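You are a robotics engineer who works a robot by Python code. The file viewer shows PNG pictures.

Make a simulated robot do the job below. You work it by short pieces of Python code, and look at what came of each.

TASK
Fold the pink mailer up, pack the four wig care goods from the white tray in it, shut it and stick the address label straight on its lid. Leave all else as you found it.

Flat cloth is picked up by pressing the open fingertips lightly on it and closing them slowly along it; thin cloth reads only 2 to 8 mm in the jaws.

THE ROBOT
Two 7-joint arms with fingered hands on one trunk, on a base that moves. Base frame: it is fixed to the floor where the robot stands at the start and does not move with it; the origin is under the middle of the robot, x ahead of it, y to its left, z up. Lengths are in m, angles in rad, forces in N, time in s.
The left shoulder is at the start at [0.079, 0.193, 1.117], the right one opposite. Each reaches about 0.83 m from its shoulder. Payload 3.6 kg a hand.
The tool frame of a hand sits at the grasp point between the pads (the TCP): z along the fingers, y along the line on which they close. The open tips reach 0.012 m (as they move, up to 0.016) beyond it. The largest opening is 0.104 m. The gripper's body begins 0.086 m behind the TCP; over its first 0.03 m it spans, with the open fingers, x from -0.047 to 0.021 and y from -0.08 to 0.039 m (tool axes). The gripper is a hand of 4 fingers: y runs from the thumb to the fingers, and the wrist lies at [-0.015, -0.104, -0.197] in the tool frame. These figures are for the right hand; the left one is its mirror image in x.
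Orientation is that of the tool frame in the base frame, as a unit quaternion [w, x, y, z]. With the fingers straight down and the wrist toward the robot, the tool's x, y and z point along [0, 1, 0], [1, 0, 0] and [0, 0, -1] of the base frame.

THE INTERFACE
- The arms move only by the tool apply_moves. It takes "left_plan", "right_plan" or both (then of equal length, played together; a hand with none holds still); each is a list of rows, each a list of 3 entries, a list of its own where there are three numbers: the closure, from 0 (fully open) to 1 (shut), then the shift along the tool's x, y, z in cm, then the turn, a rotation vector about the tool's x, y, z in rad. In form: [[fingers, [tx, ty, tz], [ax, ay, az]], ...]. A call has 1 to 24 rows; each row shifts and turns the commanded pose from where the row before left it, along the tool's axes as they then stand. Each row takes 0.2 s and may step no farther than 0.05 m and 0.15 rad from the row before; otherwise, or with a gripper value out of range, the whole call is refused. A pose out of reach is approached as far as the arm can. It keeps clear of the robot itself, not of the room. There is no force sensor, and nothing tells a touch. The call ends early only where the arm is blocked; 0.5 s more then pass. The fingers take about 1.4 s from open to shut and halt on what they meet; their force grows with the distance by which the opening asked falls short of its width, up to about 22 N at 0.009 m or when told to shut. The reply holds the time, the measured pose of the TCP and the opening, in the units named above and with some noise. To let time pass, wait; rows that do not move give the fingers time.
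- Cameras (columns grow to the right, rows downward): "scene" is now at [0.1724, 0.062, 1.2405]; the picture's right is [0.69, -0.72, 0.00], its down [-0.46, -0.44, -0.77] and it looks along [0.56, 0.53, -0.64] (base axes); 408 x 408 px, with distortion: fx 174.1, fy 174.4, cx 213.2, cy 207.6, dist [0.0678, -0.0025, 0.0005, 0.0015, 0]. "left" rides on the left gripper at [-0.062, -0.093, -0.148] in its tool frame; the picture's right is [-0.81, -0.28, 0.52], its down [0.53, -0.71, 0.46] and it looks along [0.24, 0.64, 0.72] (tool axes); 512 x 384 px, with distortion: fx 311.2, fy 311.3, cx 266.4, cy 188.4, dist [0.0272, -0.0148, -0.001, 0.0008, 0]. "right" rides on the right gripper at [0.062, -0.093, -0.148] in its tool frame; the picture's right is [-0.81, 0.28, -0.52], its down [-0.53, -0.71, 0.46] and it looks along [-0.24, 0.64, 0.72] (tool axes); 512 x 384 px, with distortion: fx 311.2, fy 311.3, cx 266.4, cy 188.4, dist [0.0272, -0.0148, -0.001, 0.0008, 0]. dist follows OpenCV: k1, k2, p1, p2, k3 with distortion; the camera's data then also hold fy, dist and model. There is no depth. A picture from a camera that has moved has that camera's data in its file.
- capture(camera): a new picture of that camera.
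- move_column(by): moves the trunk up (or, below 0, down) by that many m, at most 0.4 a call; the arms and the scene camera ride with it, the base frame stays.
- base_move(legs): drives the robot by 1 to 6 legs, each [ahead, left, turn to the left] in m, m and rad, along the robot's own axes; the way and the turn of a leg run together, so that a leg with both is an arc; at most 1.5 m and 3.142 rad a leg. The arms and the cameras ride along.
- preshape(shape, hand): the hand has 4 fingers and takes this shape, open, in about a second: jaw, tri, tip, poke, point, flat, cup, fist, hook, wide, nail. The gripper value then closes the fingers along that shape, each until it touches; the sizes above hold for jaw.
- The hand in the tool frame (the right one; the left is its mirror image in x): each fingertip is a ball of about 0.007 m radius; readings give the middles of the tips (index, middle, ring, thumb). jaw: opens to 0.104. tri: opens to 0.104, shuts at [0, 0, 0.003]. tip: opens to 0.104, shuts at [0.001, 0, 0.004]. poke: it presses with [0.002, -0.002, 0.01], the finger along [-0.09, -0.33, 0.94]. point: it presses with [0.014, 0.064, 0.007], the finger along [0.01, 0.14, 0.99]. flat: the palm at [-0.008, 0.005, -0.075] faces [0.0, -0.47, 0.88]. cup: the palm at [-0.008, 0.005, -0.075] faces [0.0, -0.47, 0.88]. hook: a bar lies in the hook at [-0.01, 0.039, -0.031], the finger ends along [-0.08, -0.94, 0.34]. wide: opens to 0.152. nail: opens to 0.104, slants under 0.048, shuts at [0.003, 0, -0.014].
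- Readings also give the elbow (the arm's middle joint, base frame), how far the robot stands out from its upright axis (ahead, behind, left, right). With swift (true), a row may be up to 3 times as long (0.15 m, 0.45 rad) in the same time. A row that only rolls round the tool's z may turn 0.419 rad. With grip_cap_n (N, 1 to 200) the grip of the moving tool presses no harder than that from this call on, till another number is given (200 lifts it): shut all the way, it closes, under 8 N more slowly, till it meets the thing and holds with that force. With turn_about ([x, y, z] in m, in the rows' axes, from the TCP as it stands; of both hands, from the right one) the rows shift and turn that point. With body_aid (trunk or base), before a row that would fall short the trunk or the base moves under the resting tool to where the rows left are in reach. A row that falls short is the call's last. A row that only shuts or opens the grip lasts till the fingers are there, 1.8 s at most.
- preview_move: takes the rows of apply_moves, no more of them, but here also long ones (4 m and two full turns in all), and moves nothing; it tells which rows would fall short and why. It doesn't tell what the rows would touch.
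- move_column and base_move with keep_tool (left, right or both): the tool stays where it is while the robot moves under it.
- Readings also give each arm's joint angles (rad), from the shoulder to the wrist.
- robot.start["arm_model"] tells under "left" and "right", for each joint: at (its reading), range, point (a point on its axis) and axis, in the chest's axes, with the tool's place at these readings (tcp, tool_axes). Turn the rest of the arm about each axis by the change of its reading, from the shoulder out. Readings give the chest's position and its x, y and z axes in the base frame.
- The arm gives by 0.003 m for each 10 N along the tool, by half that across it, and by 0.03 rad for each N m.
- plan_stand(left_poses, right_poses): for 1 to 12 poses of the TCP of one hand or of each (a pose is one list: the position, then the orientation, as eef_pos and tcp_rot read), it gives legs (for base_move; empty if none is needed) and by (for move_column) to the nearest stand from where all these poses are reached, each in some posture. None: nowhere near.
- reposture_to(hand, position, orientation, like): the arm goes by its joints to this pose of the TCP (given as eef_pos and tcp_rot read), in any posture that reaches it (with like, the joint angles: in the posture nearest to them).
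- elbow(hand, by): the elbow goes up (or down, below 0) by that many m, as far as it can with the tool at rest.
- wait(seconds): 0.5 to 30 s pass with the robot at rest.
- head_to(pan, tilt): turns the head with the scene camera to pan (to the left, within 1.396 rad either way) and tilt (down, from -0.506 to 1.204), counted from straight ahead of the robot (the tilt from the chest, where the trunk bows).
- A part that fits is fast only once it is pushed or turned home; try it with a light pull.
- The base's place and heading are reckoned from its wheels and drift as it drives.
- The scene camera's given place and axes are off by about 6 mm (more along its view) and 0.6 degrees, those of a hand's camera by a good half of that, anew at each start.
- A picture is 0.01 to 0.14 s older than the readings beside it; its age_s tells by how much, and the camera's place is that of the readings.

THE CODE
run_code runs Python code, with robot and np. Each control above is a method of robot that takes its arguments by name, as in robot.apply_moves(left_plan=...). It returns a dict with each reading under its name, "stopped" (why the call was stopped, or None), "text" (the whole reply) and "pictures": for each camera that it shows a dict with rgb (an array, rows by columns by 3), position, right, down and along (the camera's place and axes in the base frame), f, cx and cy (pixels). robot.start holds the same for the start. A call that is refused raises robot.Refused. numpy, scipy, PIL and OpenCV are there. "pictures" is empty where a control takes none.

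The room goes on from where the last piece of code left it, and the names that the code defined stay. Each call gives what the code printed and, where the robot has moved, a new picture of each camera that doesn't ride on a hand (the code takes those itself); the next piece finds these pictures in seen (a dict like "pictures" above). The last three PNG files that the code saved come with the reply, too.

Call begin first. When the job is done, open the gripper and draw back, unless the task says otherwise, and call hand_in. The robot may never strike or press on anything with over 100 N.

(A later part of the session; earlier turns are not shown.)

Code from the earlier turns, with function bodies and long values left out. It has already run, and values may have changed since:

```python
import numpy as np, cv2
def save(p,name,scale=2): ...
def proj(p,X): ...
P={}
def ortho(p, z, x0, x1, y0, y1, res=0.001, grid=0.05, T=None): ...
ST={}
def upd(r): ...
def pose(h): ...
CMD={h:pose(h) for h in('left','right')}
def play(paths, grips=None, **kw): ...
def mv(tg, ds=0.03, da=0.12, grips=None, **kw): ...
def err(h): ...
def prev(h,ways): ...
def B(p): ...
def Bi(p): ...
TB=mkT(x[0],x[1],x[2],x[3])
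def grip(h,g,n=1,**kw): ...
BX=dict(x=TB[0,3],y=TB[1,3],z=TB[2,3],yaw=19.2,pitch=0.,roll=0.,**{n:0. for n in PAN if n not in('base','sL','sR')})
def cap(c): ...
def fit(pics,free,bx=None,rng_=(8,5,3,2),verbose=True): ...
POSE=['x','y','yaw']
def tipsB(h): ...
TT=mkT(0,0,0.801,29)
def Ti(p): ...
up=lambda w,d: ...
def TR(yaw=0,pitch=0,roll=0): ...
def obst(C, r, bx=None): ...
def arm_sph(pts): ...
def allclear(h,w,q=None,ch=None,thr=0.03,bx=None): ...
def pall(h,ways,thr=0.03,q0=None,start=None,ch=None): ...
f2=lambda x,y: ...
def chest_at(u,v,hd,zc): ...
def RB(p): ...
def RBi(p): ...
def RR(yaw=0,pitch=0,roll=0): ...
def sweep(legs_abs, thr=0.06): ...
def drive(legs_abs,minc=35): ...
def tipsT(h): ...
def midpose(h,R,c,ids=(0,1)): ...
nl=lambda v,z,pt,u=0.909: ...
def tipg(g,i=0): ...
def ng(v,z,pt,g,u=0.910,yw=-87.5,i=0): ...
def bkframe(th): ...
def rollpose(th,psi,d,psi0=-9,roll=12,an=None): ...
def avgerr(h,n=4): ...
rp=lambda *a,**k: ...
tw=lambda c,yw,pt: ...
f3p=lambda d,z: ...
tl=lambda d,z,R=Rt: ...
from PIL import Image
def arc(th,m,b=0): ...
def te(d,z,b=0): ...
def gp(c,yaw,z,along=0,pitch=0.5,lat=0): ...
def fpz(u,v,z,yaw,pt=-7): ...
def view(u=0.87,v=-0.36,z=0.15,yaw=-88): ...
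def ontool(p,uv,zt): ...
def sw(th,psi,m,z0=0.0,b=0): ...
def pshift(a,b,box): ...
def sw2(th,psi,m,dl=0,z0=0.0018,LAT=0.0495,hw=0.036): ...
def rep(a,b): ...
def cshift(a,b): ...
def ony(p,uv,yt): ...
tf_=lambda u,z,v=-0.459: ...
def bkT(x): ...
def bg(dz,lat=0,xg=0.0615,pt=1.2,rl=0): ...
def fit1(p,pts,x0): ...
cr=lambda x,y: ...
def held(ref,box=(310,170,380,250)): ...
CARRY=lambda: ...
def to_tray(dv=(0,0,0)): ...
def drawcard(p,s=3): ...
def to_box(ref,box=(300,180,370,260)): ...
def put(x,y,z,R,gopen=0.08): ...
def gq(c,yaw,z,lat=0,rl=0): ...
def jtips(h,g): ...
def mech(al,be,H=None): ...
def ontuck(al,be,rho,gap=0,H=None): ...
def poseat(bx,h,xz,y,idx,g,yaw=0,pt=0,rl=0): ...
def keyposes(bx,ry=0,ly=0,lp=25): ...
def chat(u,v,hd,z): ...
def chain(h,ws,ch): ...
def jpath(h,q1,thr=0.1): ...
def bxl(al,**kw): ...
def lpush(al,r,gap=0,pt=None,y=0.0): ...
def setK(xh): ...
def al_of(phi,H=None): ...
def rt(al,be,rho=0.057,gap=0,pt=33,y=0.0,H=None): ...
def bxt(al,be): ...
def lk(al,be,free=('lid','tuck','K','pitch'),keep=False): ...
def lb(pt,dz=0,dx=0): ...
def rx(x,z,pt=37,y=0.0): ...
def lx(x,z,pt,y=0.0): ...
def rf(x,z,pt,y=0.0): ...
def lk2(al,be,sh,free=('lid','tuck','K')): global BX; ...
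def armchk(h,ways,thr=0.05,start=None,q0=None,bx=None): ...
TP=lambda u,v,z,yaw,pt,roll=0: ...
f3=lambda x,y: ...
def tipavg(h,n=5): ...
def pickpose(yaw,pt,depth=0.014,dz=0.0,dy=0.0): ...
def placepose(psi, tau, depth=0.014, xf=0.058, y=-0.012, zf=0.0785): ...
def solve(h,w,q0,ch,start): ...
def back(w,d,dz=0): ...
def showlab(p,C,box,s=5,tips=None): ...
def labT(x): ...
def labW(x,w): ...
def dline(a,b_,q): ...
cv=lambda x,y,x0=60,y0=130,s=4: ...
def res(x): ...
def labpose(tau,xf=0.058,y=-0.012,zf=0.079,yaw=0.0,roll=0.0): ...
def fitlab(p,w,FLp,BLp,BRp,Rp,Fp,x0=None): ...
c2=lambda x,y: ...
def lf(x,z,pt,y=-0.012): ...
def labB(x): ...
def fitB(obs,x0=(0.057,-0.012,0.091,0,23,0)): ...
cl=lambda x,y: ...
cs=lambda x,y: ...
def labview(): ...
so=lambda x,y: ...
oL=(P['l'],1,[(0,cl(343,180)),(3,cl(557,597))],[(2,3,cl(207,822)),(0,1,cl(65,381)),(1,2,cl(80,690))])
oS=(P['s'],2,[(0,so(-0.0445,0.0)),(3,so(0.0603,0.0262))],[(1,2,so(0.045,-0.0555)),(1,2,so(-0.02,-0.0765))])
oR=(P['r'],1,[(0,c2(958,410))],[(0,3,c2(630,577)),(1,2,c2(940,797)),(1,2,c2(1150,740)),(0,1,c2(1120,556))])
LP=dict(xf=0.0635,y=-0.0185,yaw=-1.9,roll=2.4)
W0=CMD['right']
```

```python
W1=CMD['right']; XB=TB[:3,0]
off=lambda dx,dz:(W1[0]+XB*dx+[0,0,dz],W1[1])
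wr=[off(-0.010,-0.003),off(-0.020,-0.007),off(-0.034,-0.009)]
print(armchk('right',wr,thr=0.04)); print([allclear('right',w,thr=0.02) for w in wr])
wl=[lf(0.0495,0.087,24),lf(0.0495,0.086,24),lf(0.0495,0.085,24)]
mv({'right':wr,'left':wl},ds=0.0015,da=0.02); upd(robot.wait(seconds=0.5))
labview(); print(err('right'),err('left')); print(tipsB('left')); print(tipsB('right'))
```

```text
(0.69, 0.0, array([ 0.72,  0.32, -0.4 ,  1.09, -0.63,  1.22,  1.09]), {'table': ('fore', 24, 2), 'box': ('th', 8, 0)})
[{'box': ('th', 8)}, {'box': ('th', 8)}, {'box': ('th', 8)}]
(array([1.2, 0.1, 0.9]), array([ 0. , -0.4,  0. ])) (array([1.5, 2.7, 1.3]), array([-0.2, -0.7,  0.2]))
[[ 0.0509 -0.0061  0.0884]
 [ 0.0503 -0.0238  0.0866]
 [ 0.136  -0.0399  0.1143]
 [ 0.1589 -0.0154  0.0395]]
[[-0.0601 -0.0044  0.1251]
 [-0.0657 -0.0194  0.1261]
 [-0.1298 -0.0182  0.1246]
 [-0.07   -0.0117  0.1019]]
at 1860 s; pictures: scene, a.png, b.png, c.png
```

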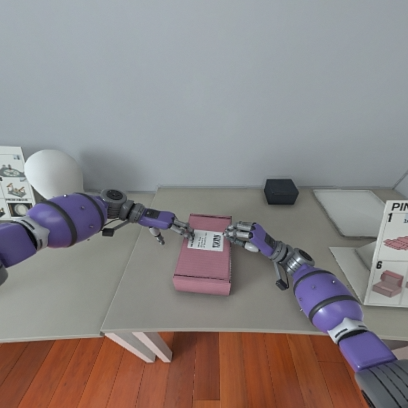

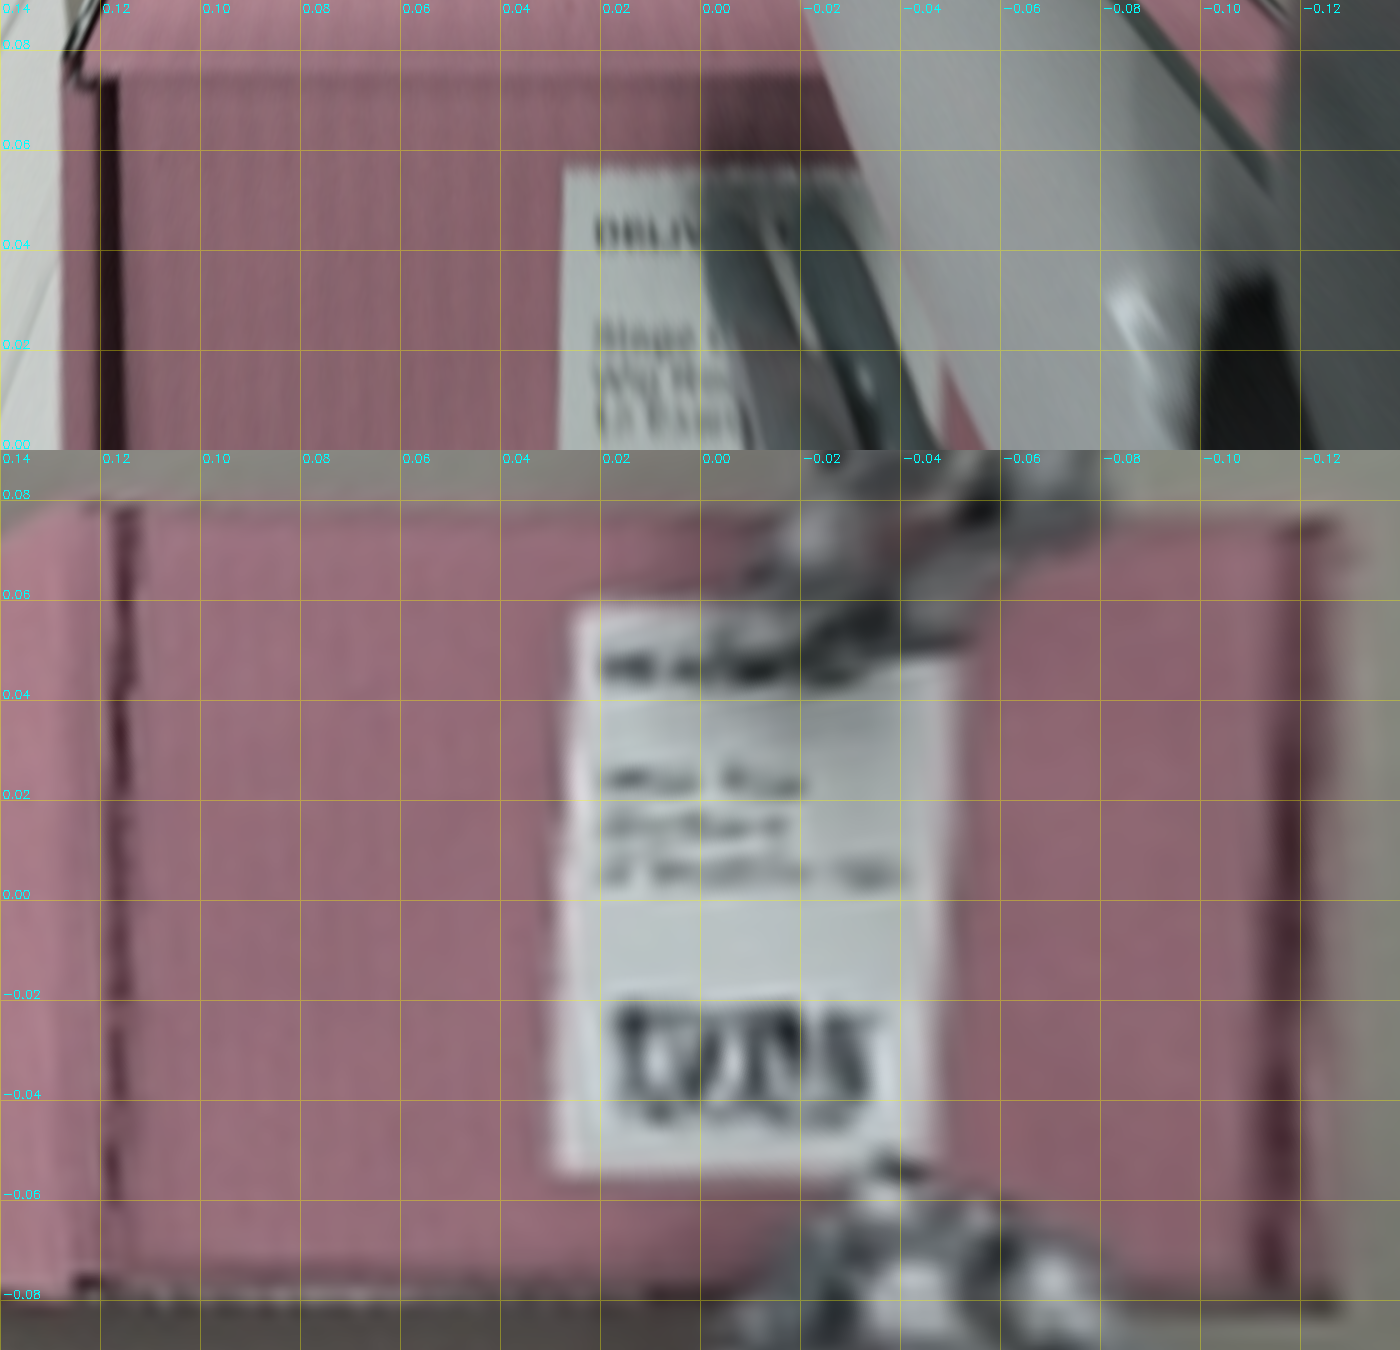

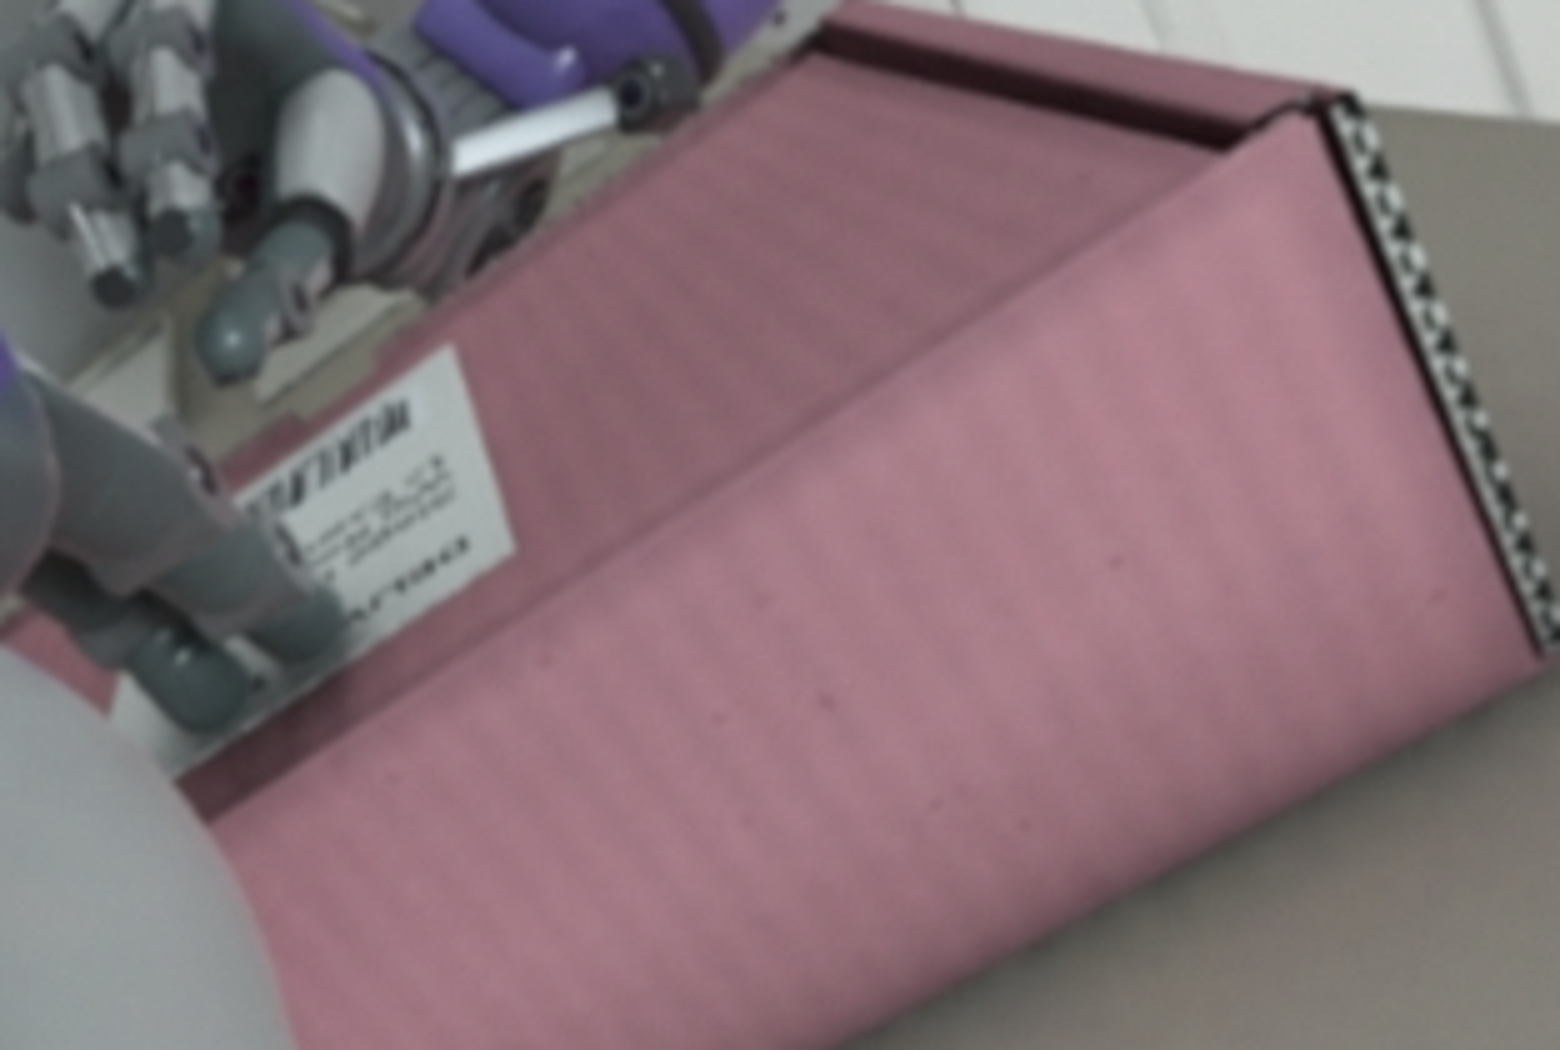

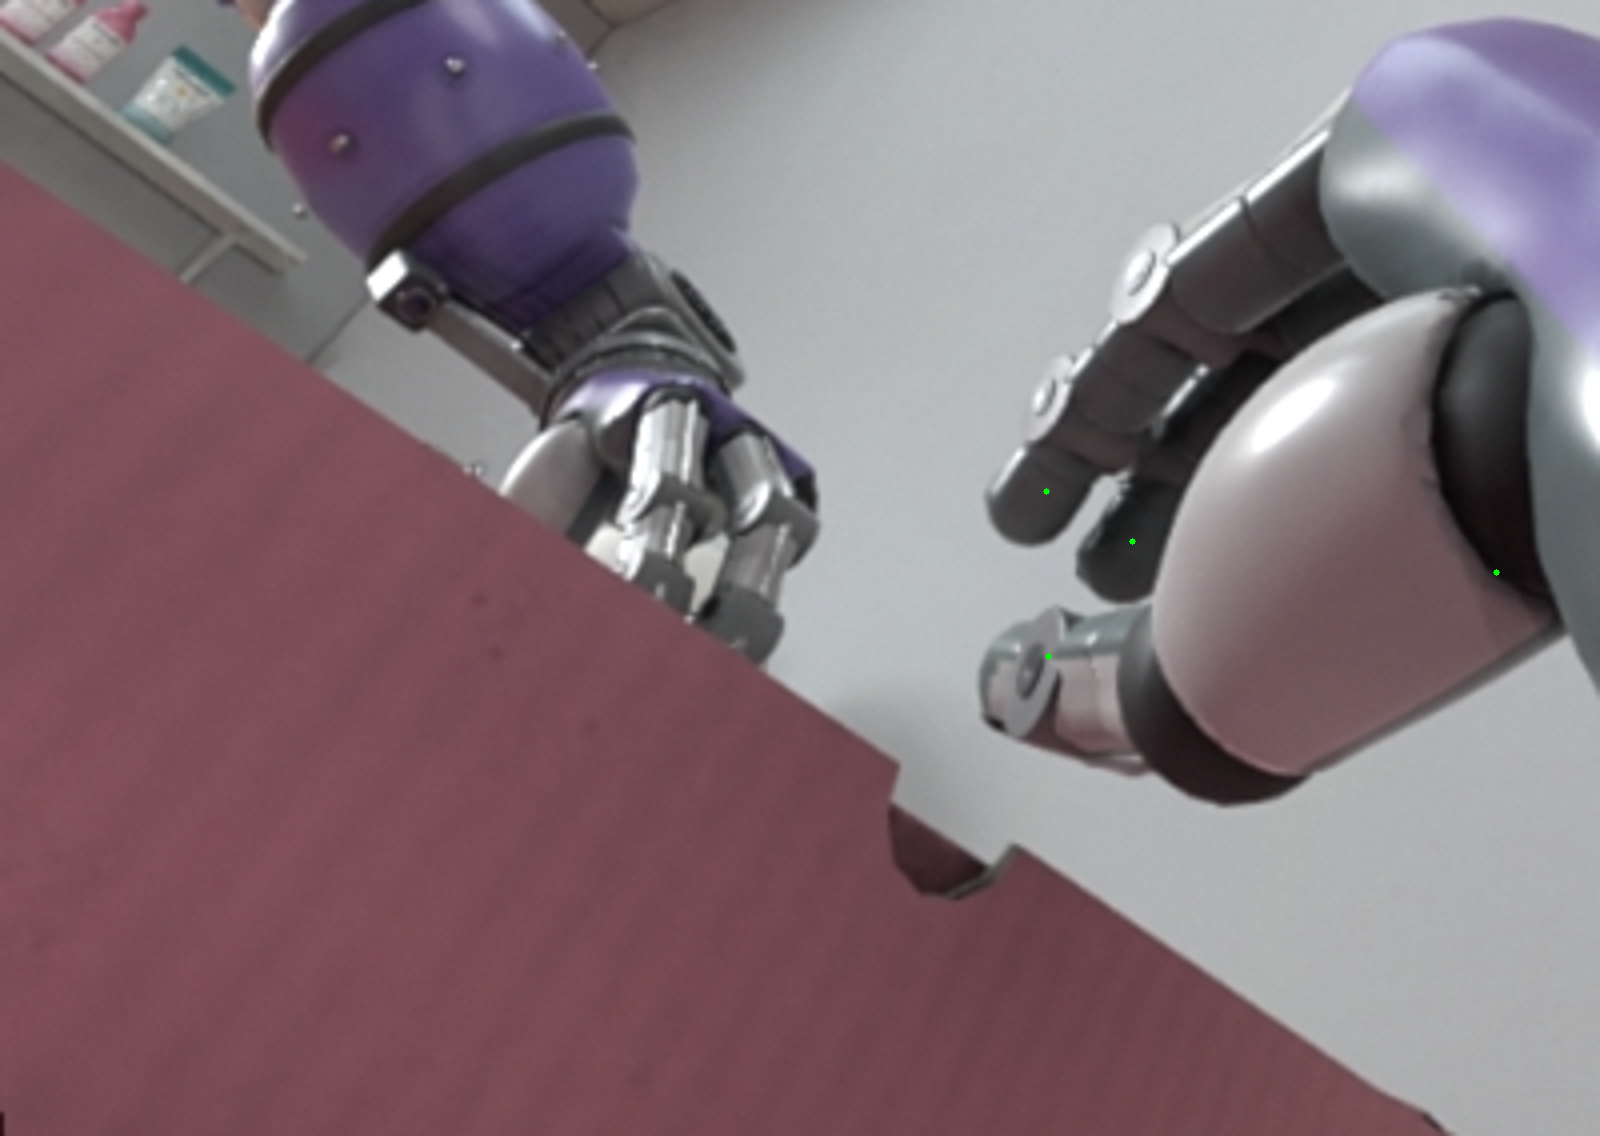

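```python
mv({'left':[lf(0.0495,0.093,24)]},ds=0.002)
wr=[off(-0.045,0.01),off(-0.07,0.07),TP(0.70,0.04,0.22,55,40)]
print(armchk('right',wr,thr=0.05),prev('right',wr)[:25]); mv({'right':wr},ds=0.015,da=0.08)
wl=[lf(0.055,0.13,20),TP(0.66,0.31,0.20,-60,8)]
print(armchk('left',wl,thr=0.05),prev('left',wl)[:25]); mv({'left':wl},ds=0.015,da=0.08)
grip('left',0.93,grip_cap_n=200); upd(robot.wait(seconds=0.5))
for c in('scene','left','right'): P[c[0]]=cap(c)
save(P['l'],'b.png',2); save(P['r'],'c.png',2)
Image.fromarray(np.vstack([ortho(P[c],0.0795,-0.095,0.095,-0.14,0.14,0.00025,0.02,T=TB) for c in 'lr'])).save('a.png')
print(ST['left_fingertips'],ST['left_joint angles'])
```

```text
(0.76, 0.0, array([ 0.95,  1.01, -0.62,  1.65, -0.94,  0.63,  2.  ]), {'table': ('fore', 43, 0), 'box': ('th', 31, 0)}) every row is in reach
rig
(0.45, 0.0, array([ 1.96,  0.89, -1.78,  1.83,  1.67, -0.6 , -0.19]), {'box': ('f1', 26, 0)}) every row is in reach
lef
[[-0.0083, 0.0109, 0.0029], [0.0087, 0.0099, 0.0038], [0.0256, -0.0068, -0.0544], [0.0, -0.011, 0.003]] [1.962, 0.885, -1.773, 1.819, 1.672, -0.604, -0.195]
at 1870 s; pictures: scene, b.png, c.png, a.png
```

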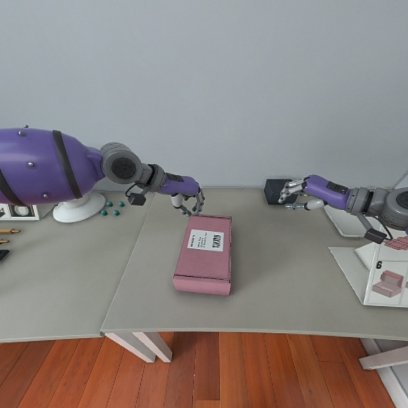

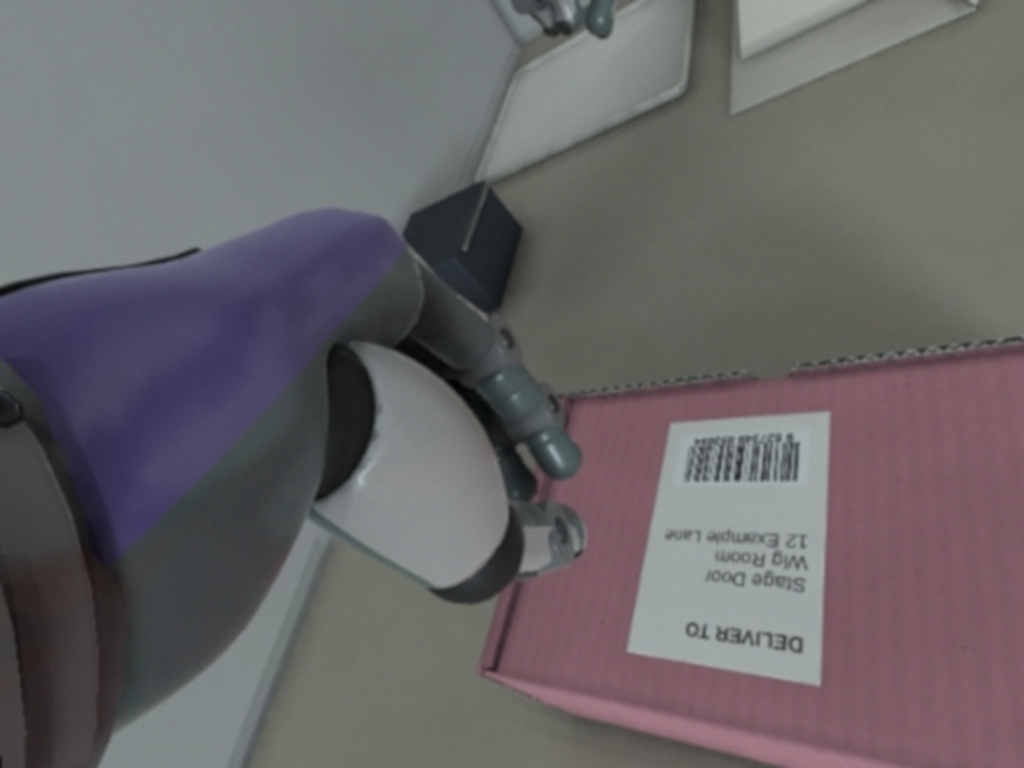

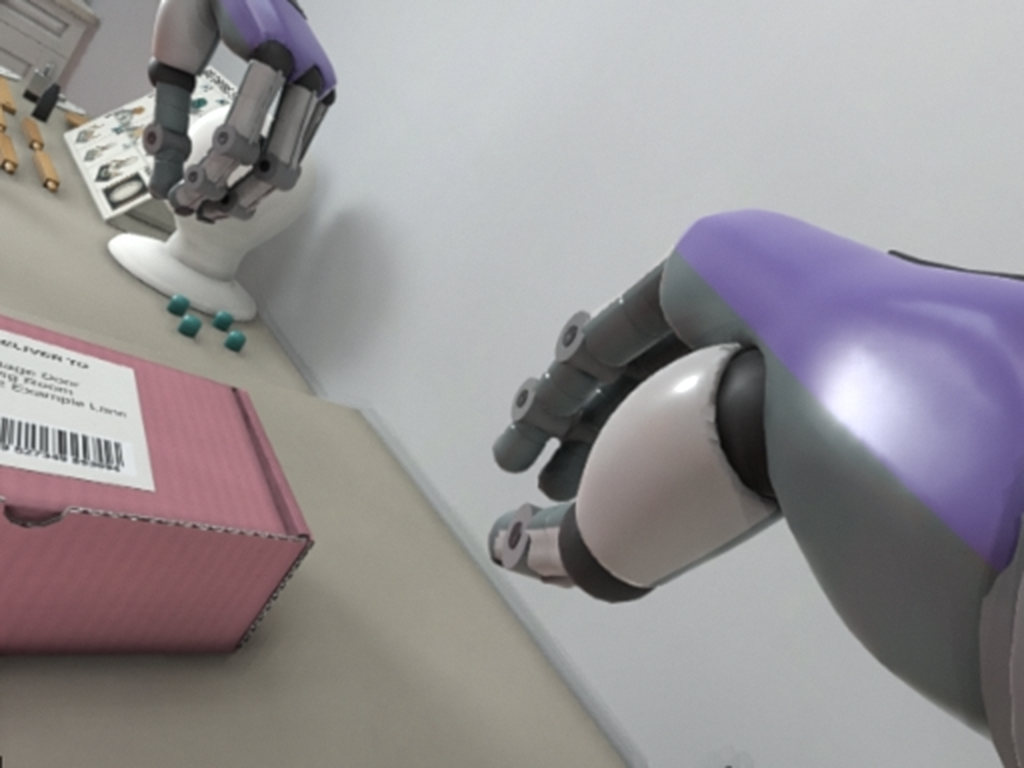

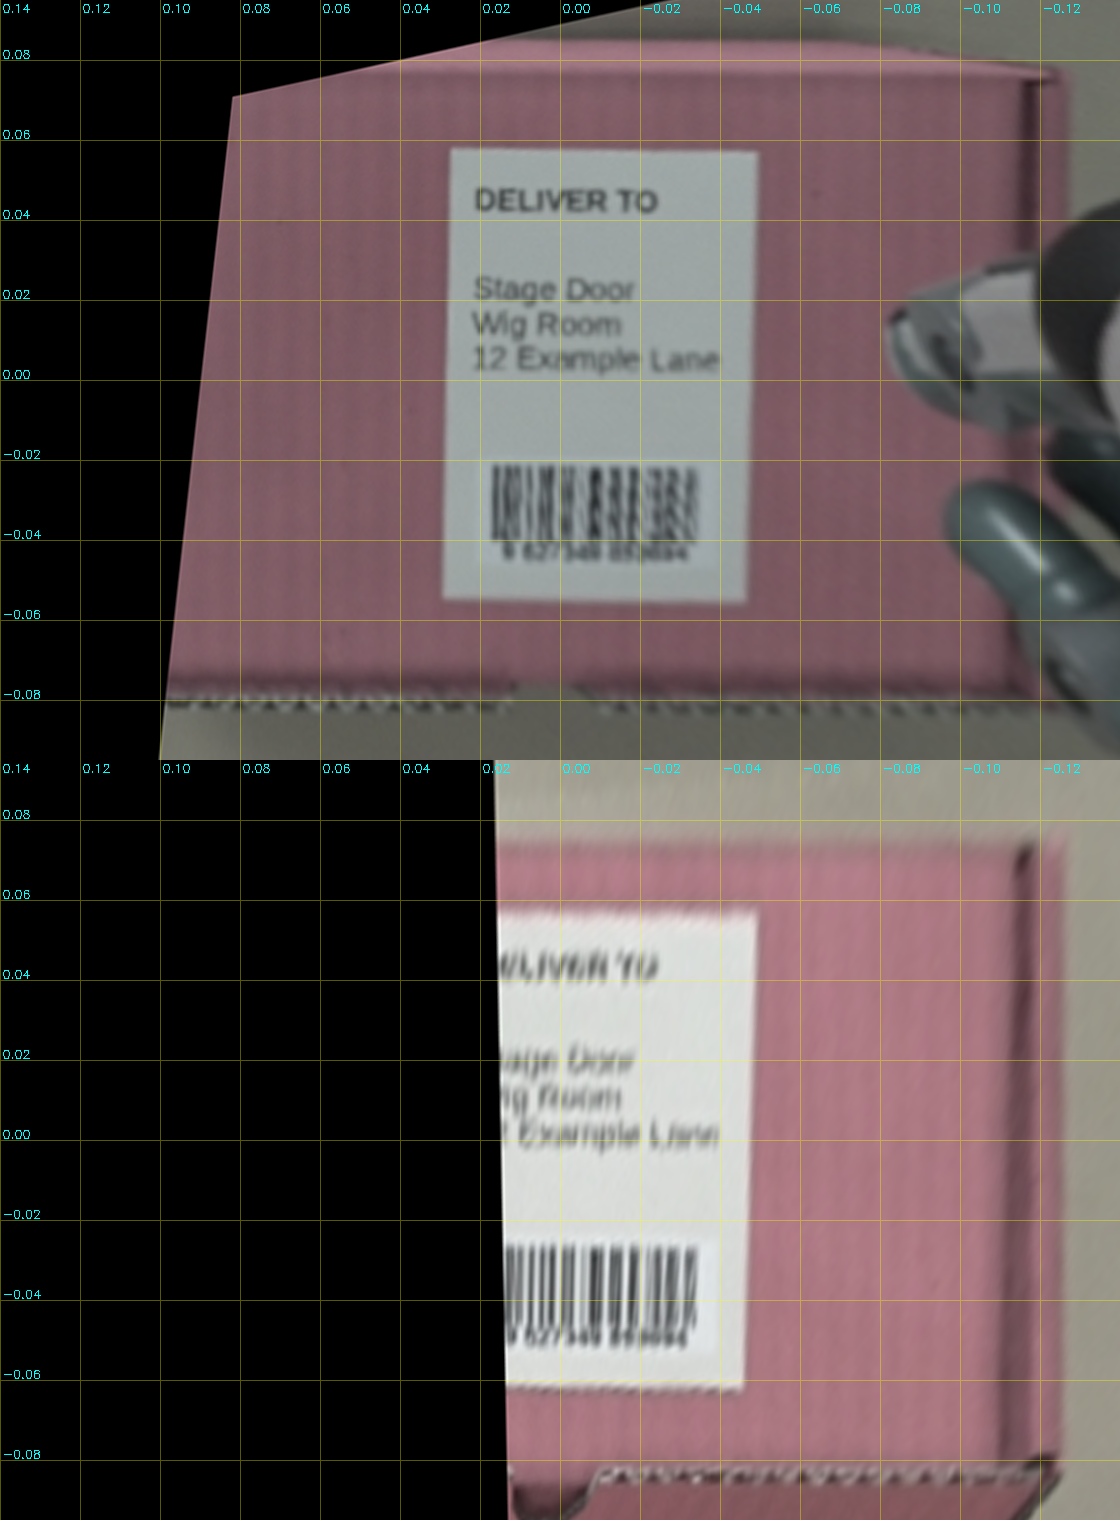

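```python
TLC=np.array(ST['left_fingertips']); MIDL=(TLC[0]+TLC[1]+TLC[3])/3
def pr(x,y,z): R=TR(-60,0); return (B([x,y,z])-R@MIDL,R)
def lidz(x): return 0.0852+x*0.017
w=[pr(0,-0.01,0.13),pr(0,-0.01,lidz(0)+0.006)]
print(armchk('left',w,thr=0.04),prev('left',w)[:25]); mv({'left':w},ds=0.012,da=0.06)
for d in (0.0,-0.003,-0.006):
    mv({'left':[pr(0,-0.01,lidz(0)+d)]},ds=0.002); upd(robot.wait(seconds=0.7)); print(d,err('left'),tipsB('left')[[0,1,3]].tolist())
save(cap('left'),'a.png',2); save(cap('right'),'b.png',2)
```

```text
(0.66, 0.0, array([ 1.85,  0.67, -1.91,  1.71,  1.4 , -0.55,  0.05]), {'box': ('f1', 6, 1)}) every row is in reach
lef
0.0 (array([2.1, 0.1, 4.6]), array([ 0. , -0.5, -0. ])) [[-0.0119, -0.0092, 0.089], [-0.0021, -0.0227, 0.0893], [0.0112, -0.0044, 0.0899]]
-0.003 (array([1.7, 0.5, 7.2]), array([ 0.1, -0.6, -0. ])) [[-0.0114, -0.009, 0.0886], [-0.0015, -0.0226, 0.0889], [0.0118, -0.0042, 0.0895]]
-0.006 (array([ 2.1, -0.4, 10.3]), array([ 0.1, -0.6, -0. ])) [[-0.0123, -0.0089, 0.0887], [-0.0025, -0.0225, 0.089], [0.0124, -0.0034, 0.0892]]
at 1877 s; pictures: scene, a.png, b.png
```

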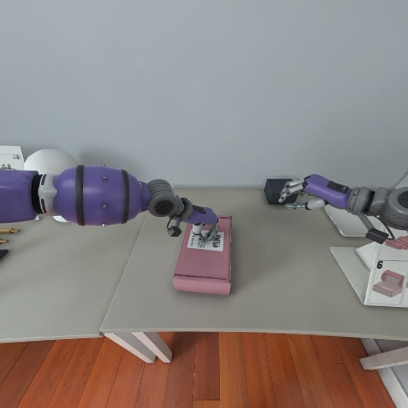

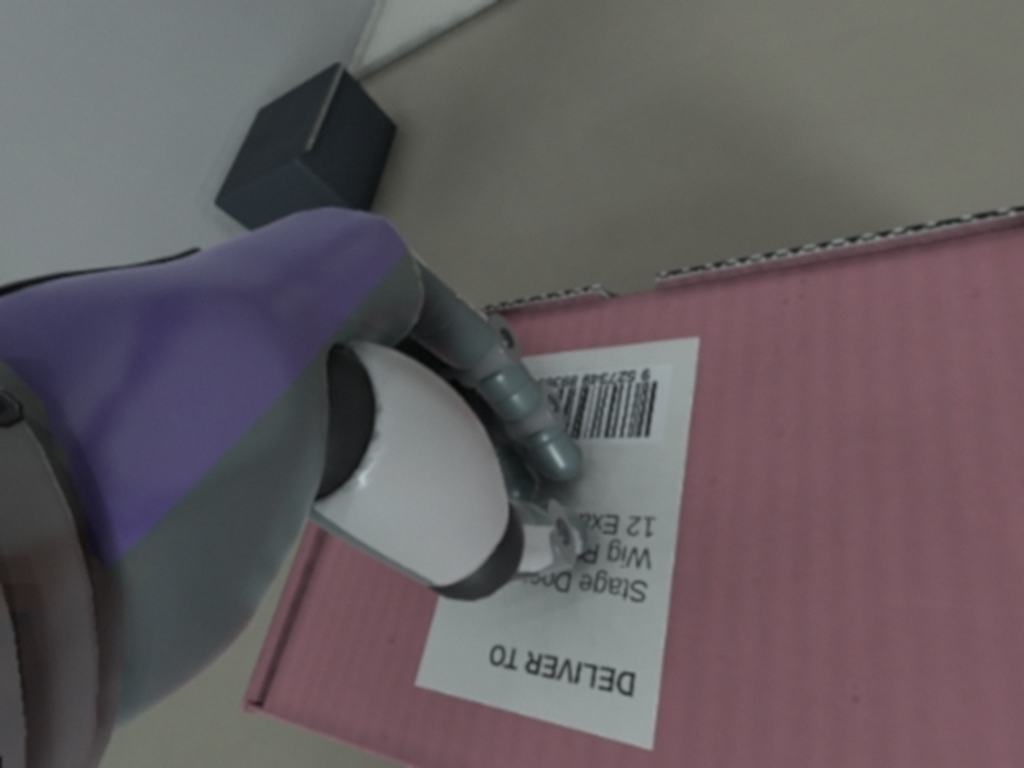

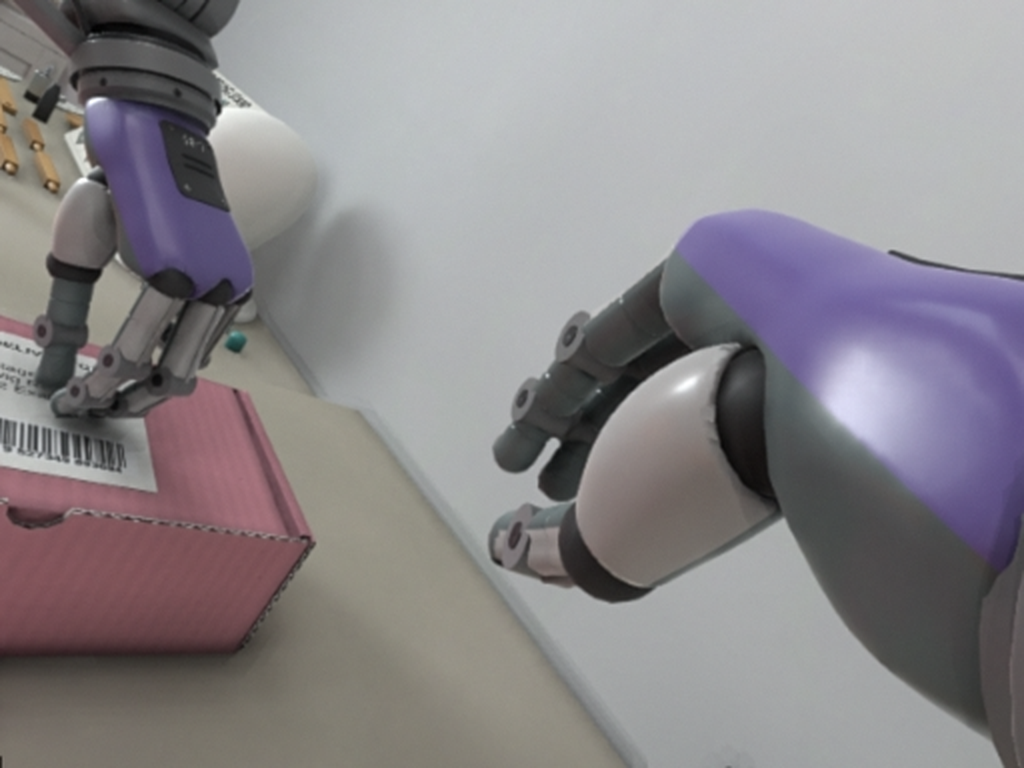

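```python
mv({'left':[pr(0,-0.01,0.102)]},ds=0.004)
def lidz(x): return 0.0895+x*0.02
for x,y in ((0.038,0.008),(0.038,-0.028),(-0.036,-0.026),(-0.036,0.010)):
    w=[pr(x,y,0.102),pr(x,y,lidz(x)+0.003)]
    mv({'left':w},ds=0.01)
    mv({'left':[pr(x,y,lidz(x)-0.0035)]},ds=0.002); upd(robot.wait(seconds=1.0)); print((x,y),err('left'),np.round(tipsB('left')[[0,1,3]].mean(0),4))
    mv({'left':[pr(x,y,0.102)]},ds=0.005)
w=[pr(0,0,0.14),TP(0.66,0.31,0.20,-60,8)]; mv({'left':w},ds=0.015); upd(robot.wait(seconds=1.0))
for c in('scene','left','right'): P[c[0]]=cap(c)
save(P['l'],'b.png',2); save(P['r'],'c.png',2)
Image.fromarray(np.vstack([ortho(P[c],0.0785,-0.095,0.095,-0.14,0.14,0.00025,0.02,T=TB) for c in 'ls'])).save('a.png')
```

```text
(0.038, 0.008) (array([0.5, 0.7, 2.7]), array([ 0.2, -0.3,  0.1])) [0.0388 0.0073 0.0895]
(0.038, -0.028) (array([1.8, 0.6, 3.4]), array([ 0.2, -0.3,  0.1])) [ 0.0382 -0.0299  0.0898]
(-0.036, -0.026) (array([2.3, 1.8, 2.6]), array([ 0.1, -0.2,  0.1])) [-0.0353 -0.0289  0.0875]
(-0.036, 0.01) (array([2.1, 1.7, 3.8]), array([ 0.1, -0.4,  0.1])) [-0.035   0.0072  0.0883]
at 1903 s; pictures: scene, b.png, c.png, a.png
```

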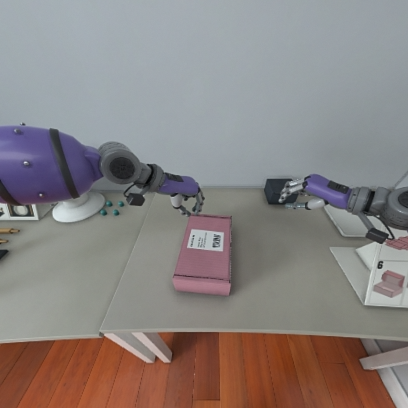

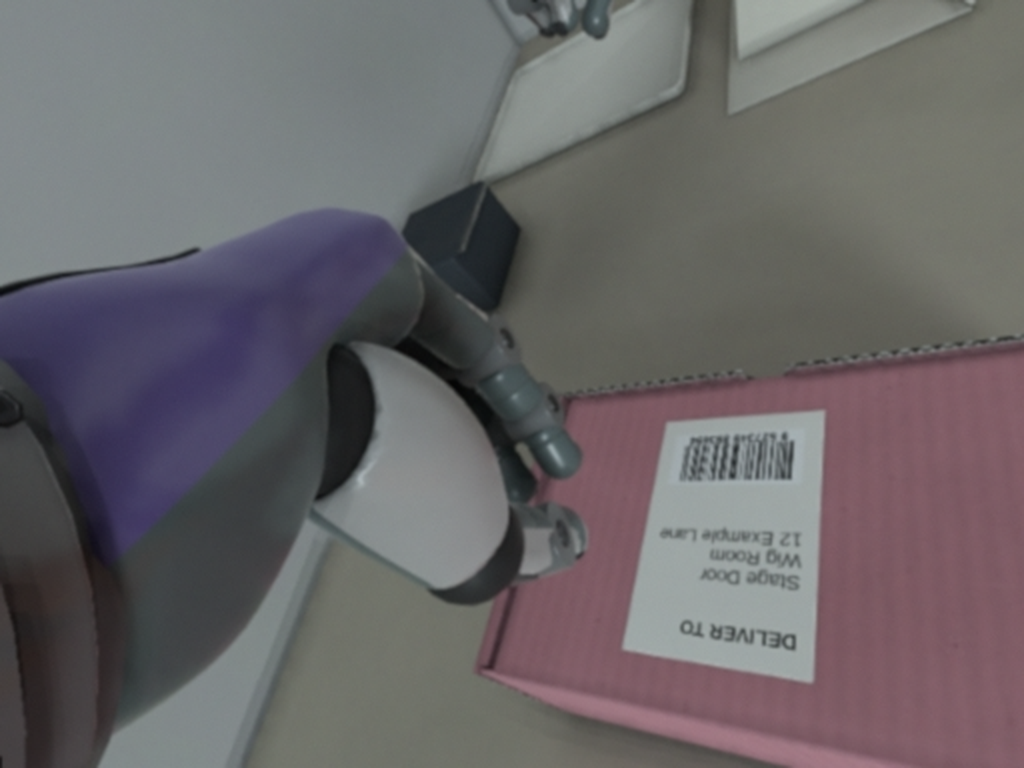

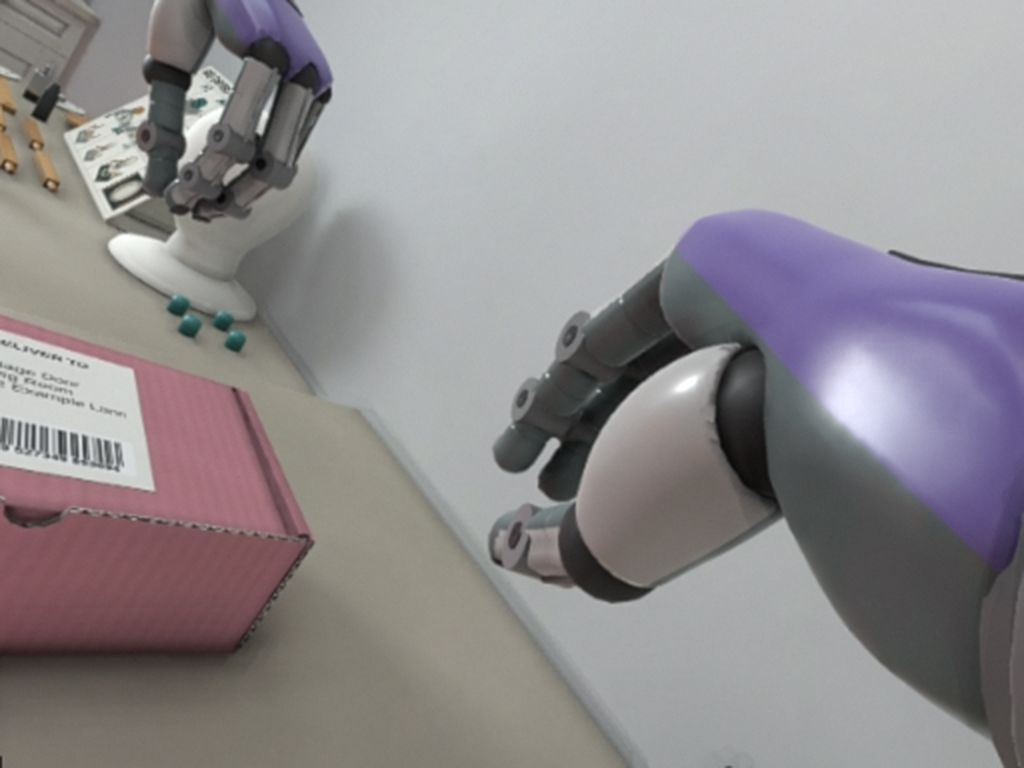

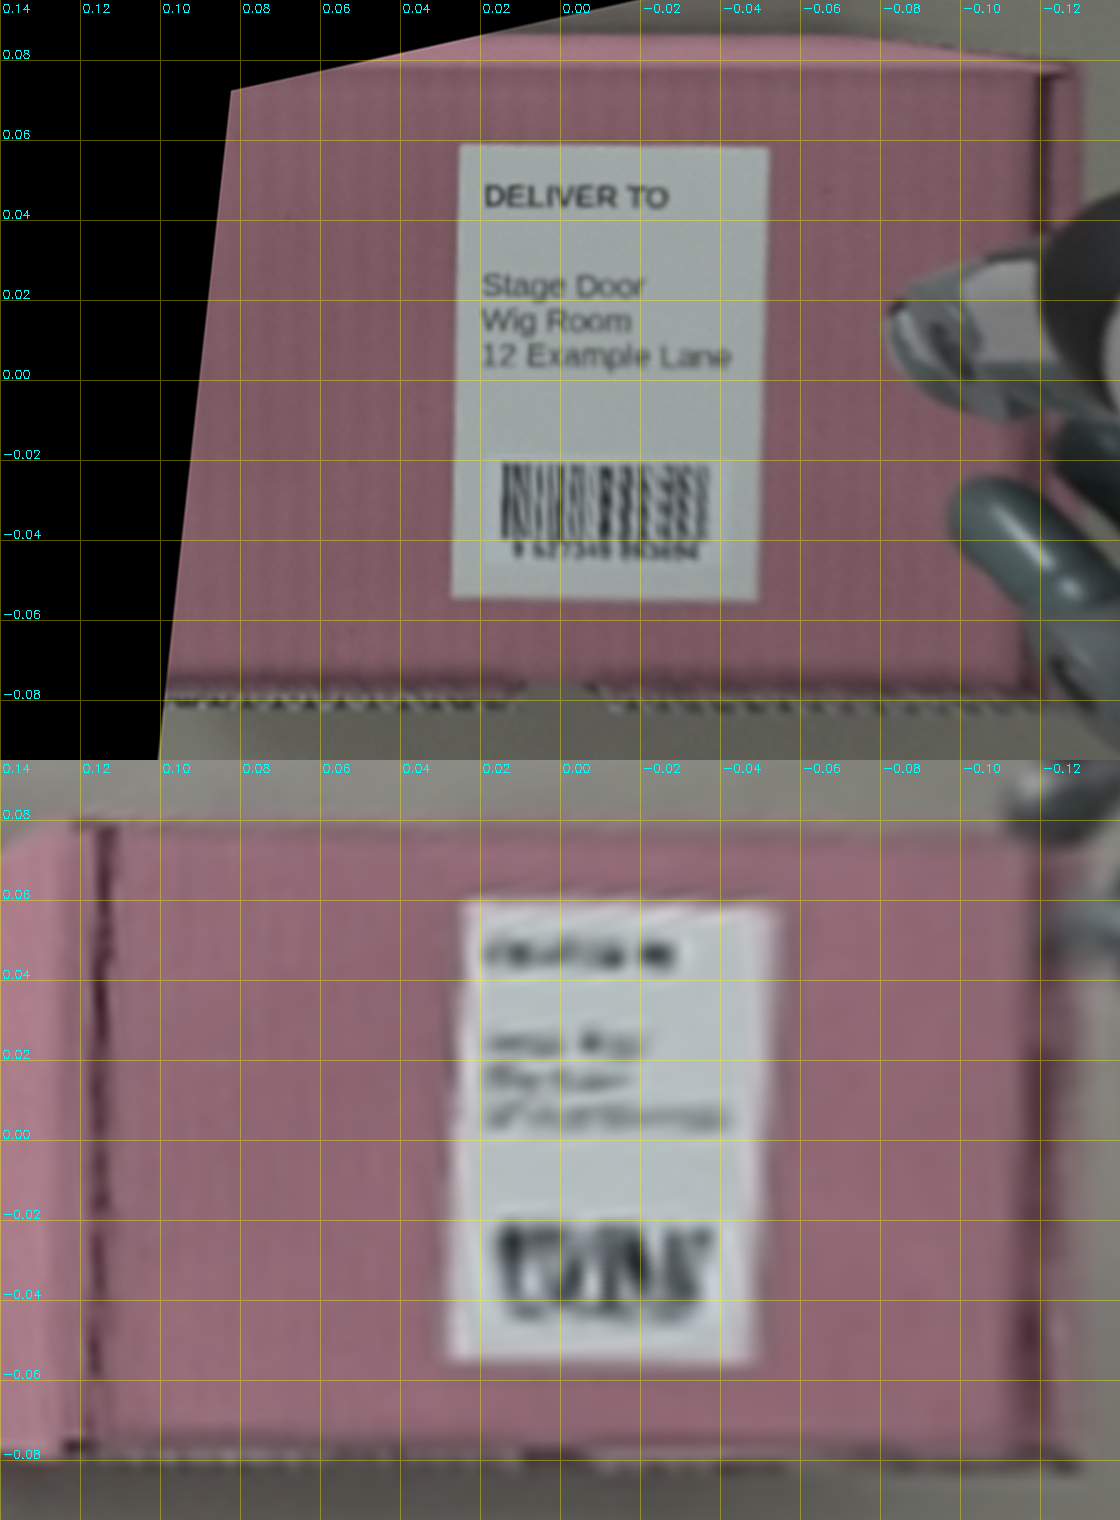

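```python
for x,y in ((0.043,-0.012),(0.002,0.011),(0.002,-0.032),(-0.042,-0.009)):
    mv({'left':[pr(x,y,0.102),pr(x,y,lidz(x)+0.003)]},ds=0.012)
    mv({'left':[pr(x,y,lidz(x)-0.0035)]},ds=0.002); upd(robot.wait(seconds=1.0)); print((x,y),err('left')[0])
    mv({'left':[pr(x,y,0.102)]},ds=0.005)
mv({'left':[pr(0,0,0.14),TP(0.66,0.31,0.20,-60,8)]},ds=0.015); upd(robot.wait(seconds=0.5))
P['l']=cap('left'); Image.fromarray(ortho(P['l'],0.0785,-0.095,0.095,-0.14,0.14,0.0002,0.02,T=TB)).save('a.png')
wl=[TP(0.65,0.40,0.27,-30,25)]; wr=[TP(0.70,0.03,0.29,25,30)]
print(armchk('left',wl,thr=0.1),prev('left',wl)[:25]); print(armchk('right',wr,thr=0.1),prev('right',wr)[:25])
```

```text
(0.043, -0.012) [0.7 1.  2.1]
(0.002, 0.011) [ 1.8 -0.7  1.4]
(0.002, -0.032) [ 1.5 -0.1  2.4]
(-0.042, -0.009) [1.1 1.5 2.9]
(0.29, 0.0, array([ 1.98,  1.3 , -1.73,  2.22,  0.77, -0.54,  0.85]), {}) every row is in reach
lef
(0.01, 0.0439, array([ 0.82,  0.38,  0.09,  2.09, -2.38,  1.37,  2.99]), {'card': ('fore', 82, 0)}) every row is in reach
rig
at 1925 s; pictures: scene, a.png
```

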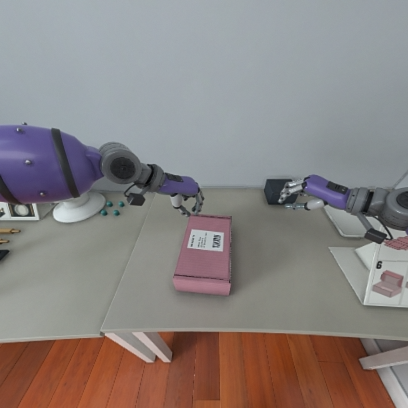

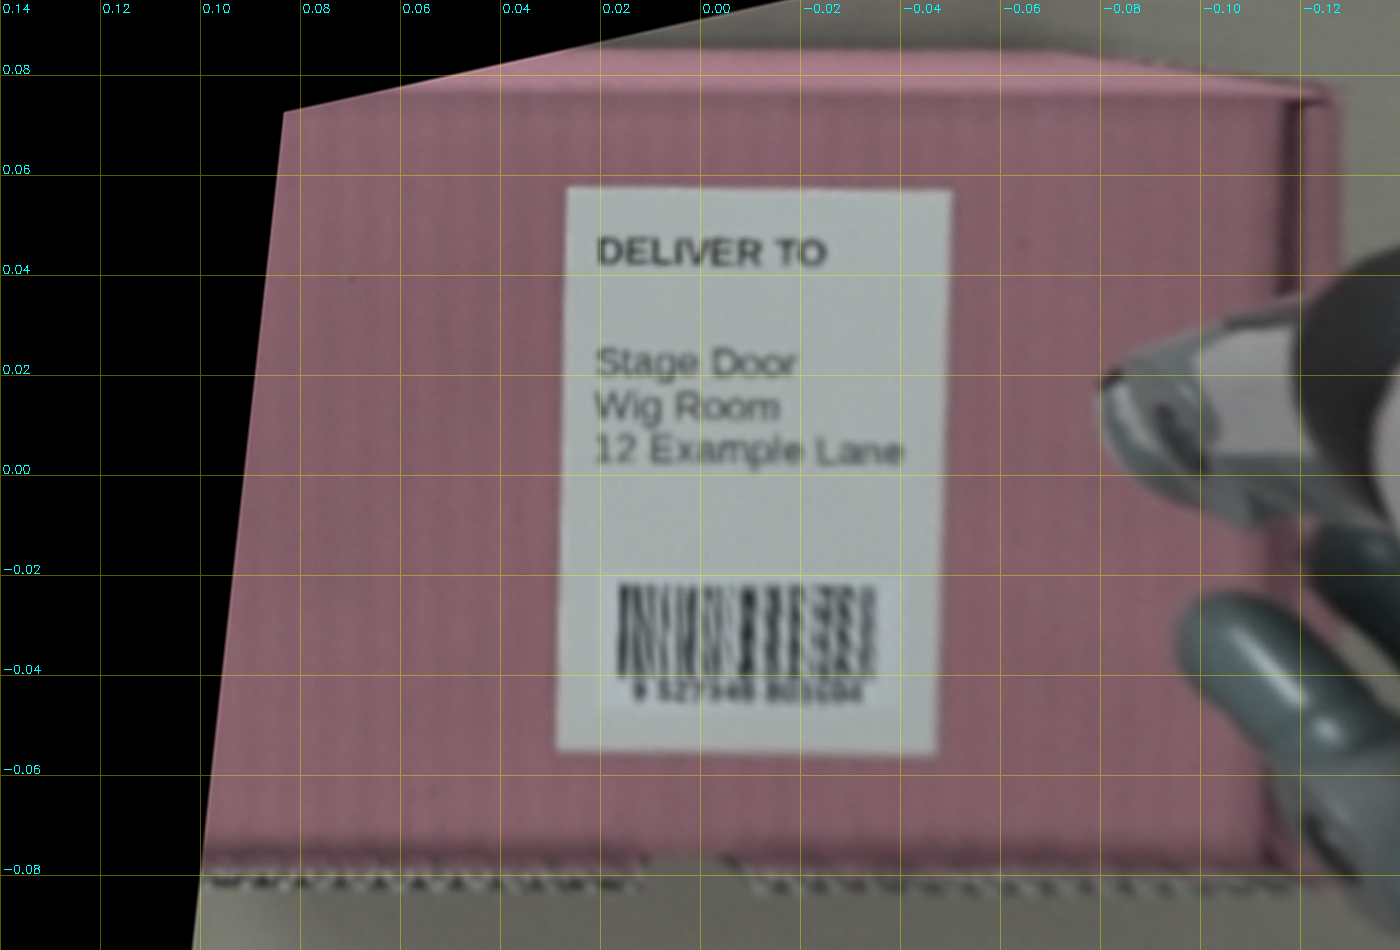

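```python
wr=[(CMD['right'][0]+TT[:3,1]*0.03+[0,0,0.07],CMD['right'][1])]
print(armchk('right',wr,thr=0.1),prev('right',wr)[:25])
mv({'left':wl},ds=0.02,da=0.08); mv({'right':wr},ds=0.02)
grip('left',0.0,grip_cap_n=200); grip('right',0.0,grip_cap_n=200)
x,y,th=ST['robot x, y, heading']; u,v=Ti([x,y,0])[:2]; print(u,v,np.degrees(th)-29, sweep([(u-0.18,v,0)],thr=0.1))
drive([(u-0.18,v,0)])
upd(robot.wait(seconds=3))
upd(robot.head_to(pan=-0.15,tilt=0.55)); upd(robot.wait(seconds=0.5))
s=cap('scene'); save(s,'a.png',3); save(robot.start['pictures']['scene'],'b.png',3)
```

```text
(0.69, 0.0, array([ 1.15,  1.06, -0.73,  1.77, -1.08,  0.59,  2.31]), {'card': ('fore', 67, 0)}) every row is in reach
rig
0.14580807588726602 0.22571048935761331 0.04896021313273735 {}
{} None [] [-0.036  0.223  0.   ] 0.2
at 1942 s; pictures: scene, a.png, b.png
```

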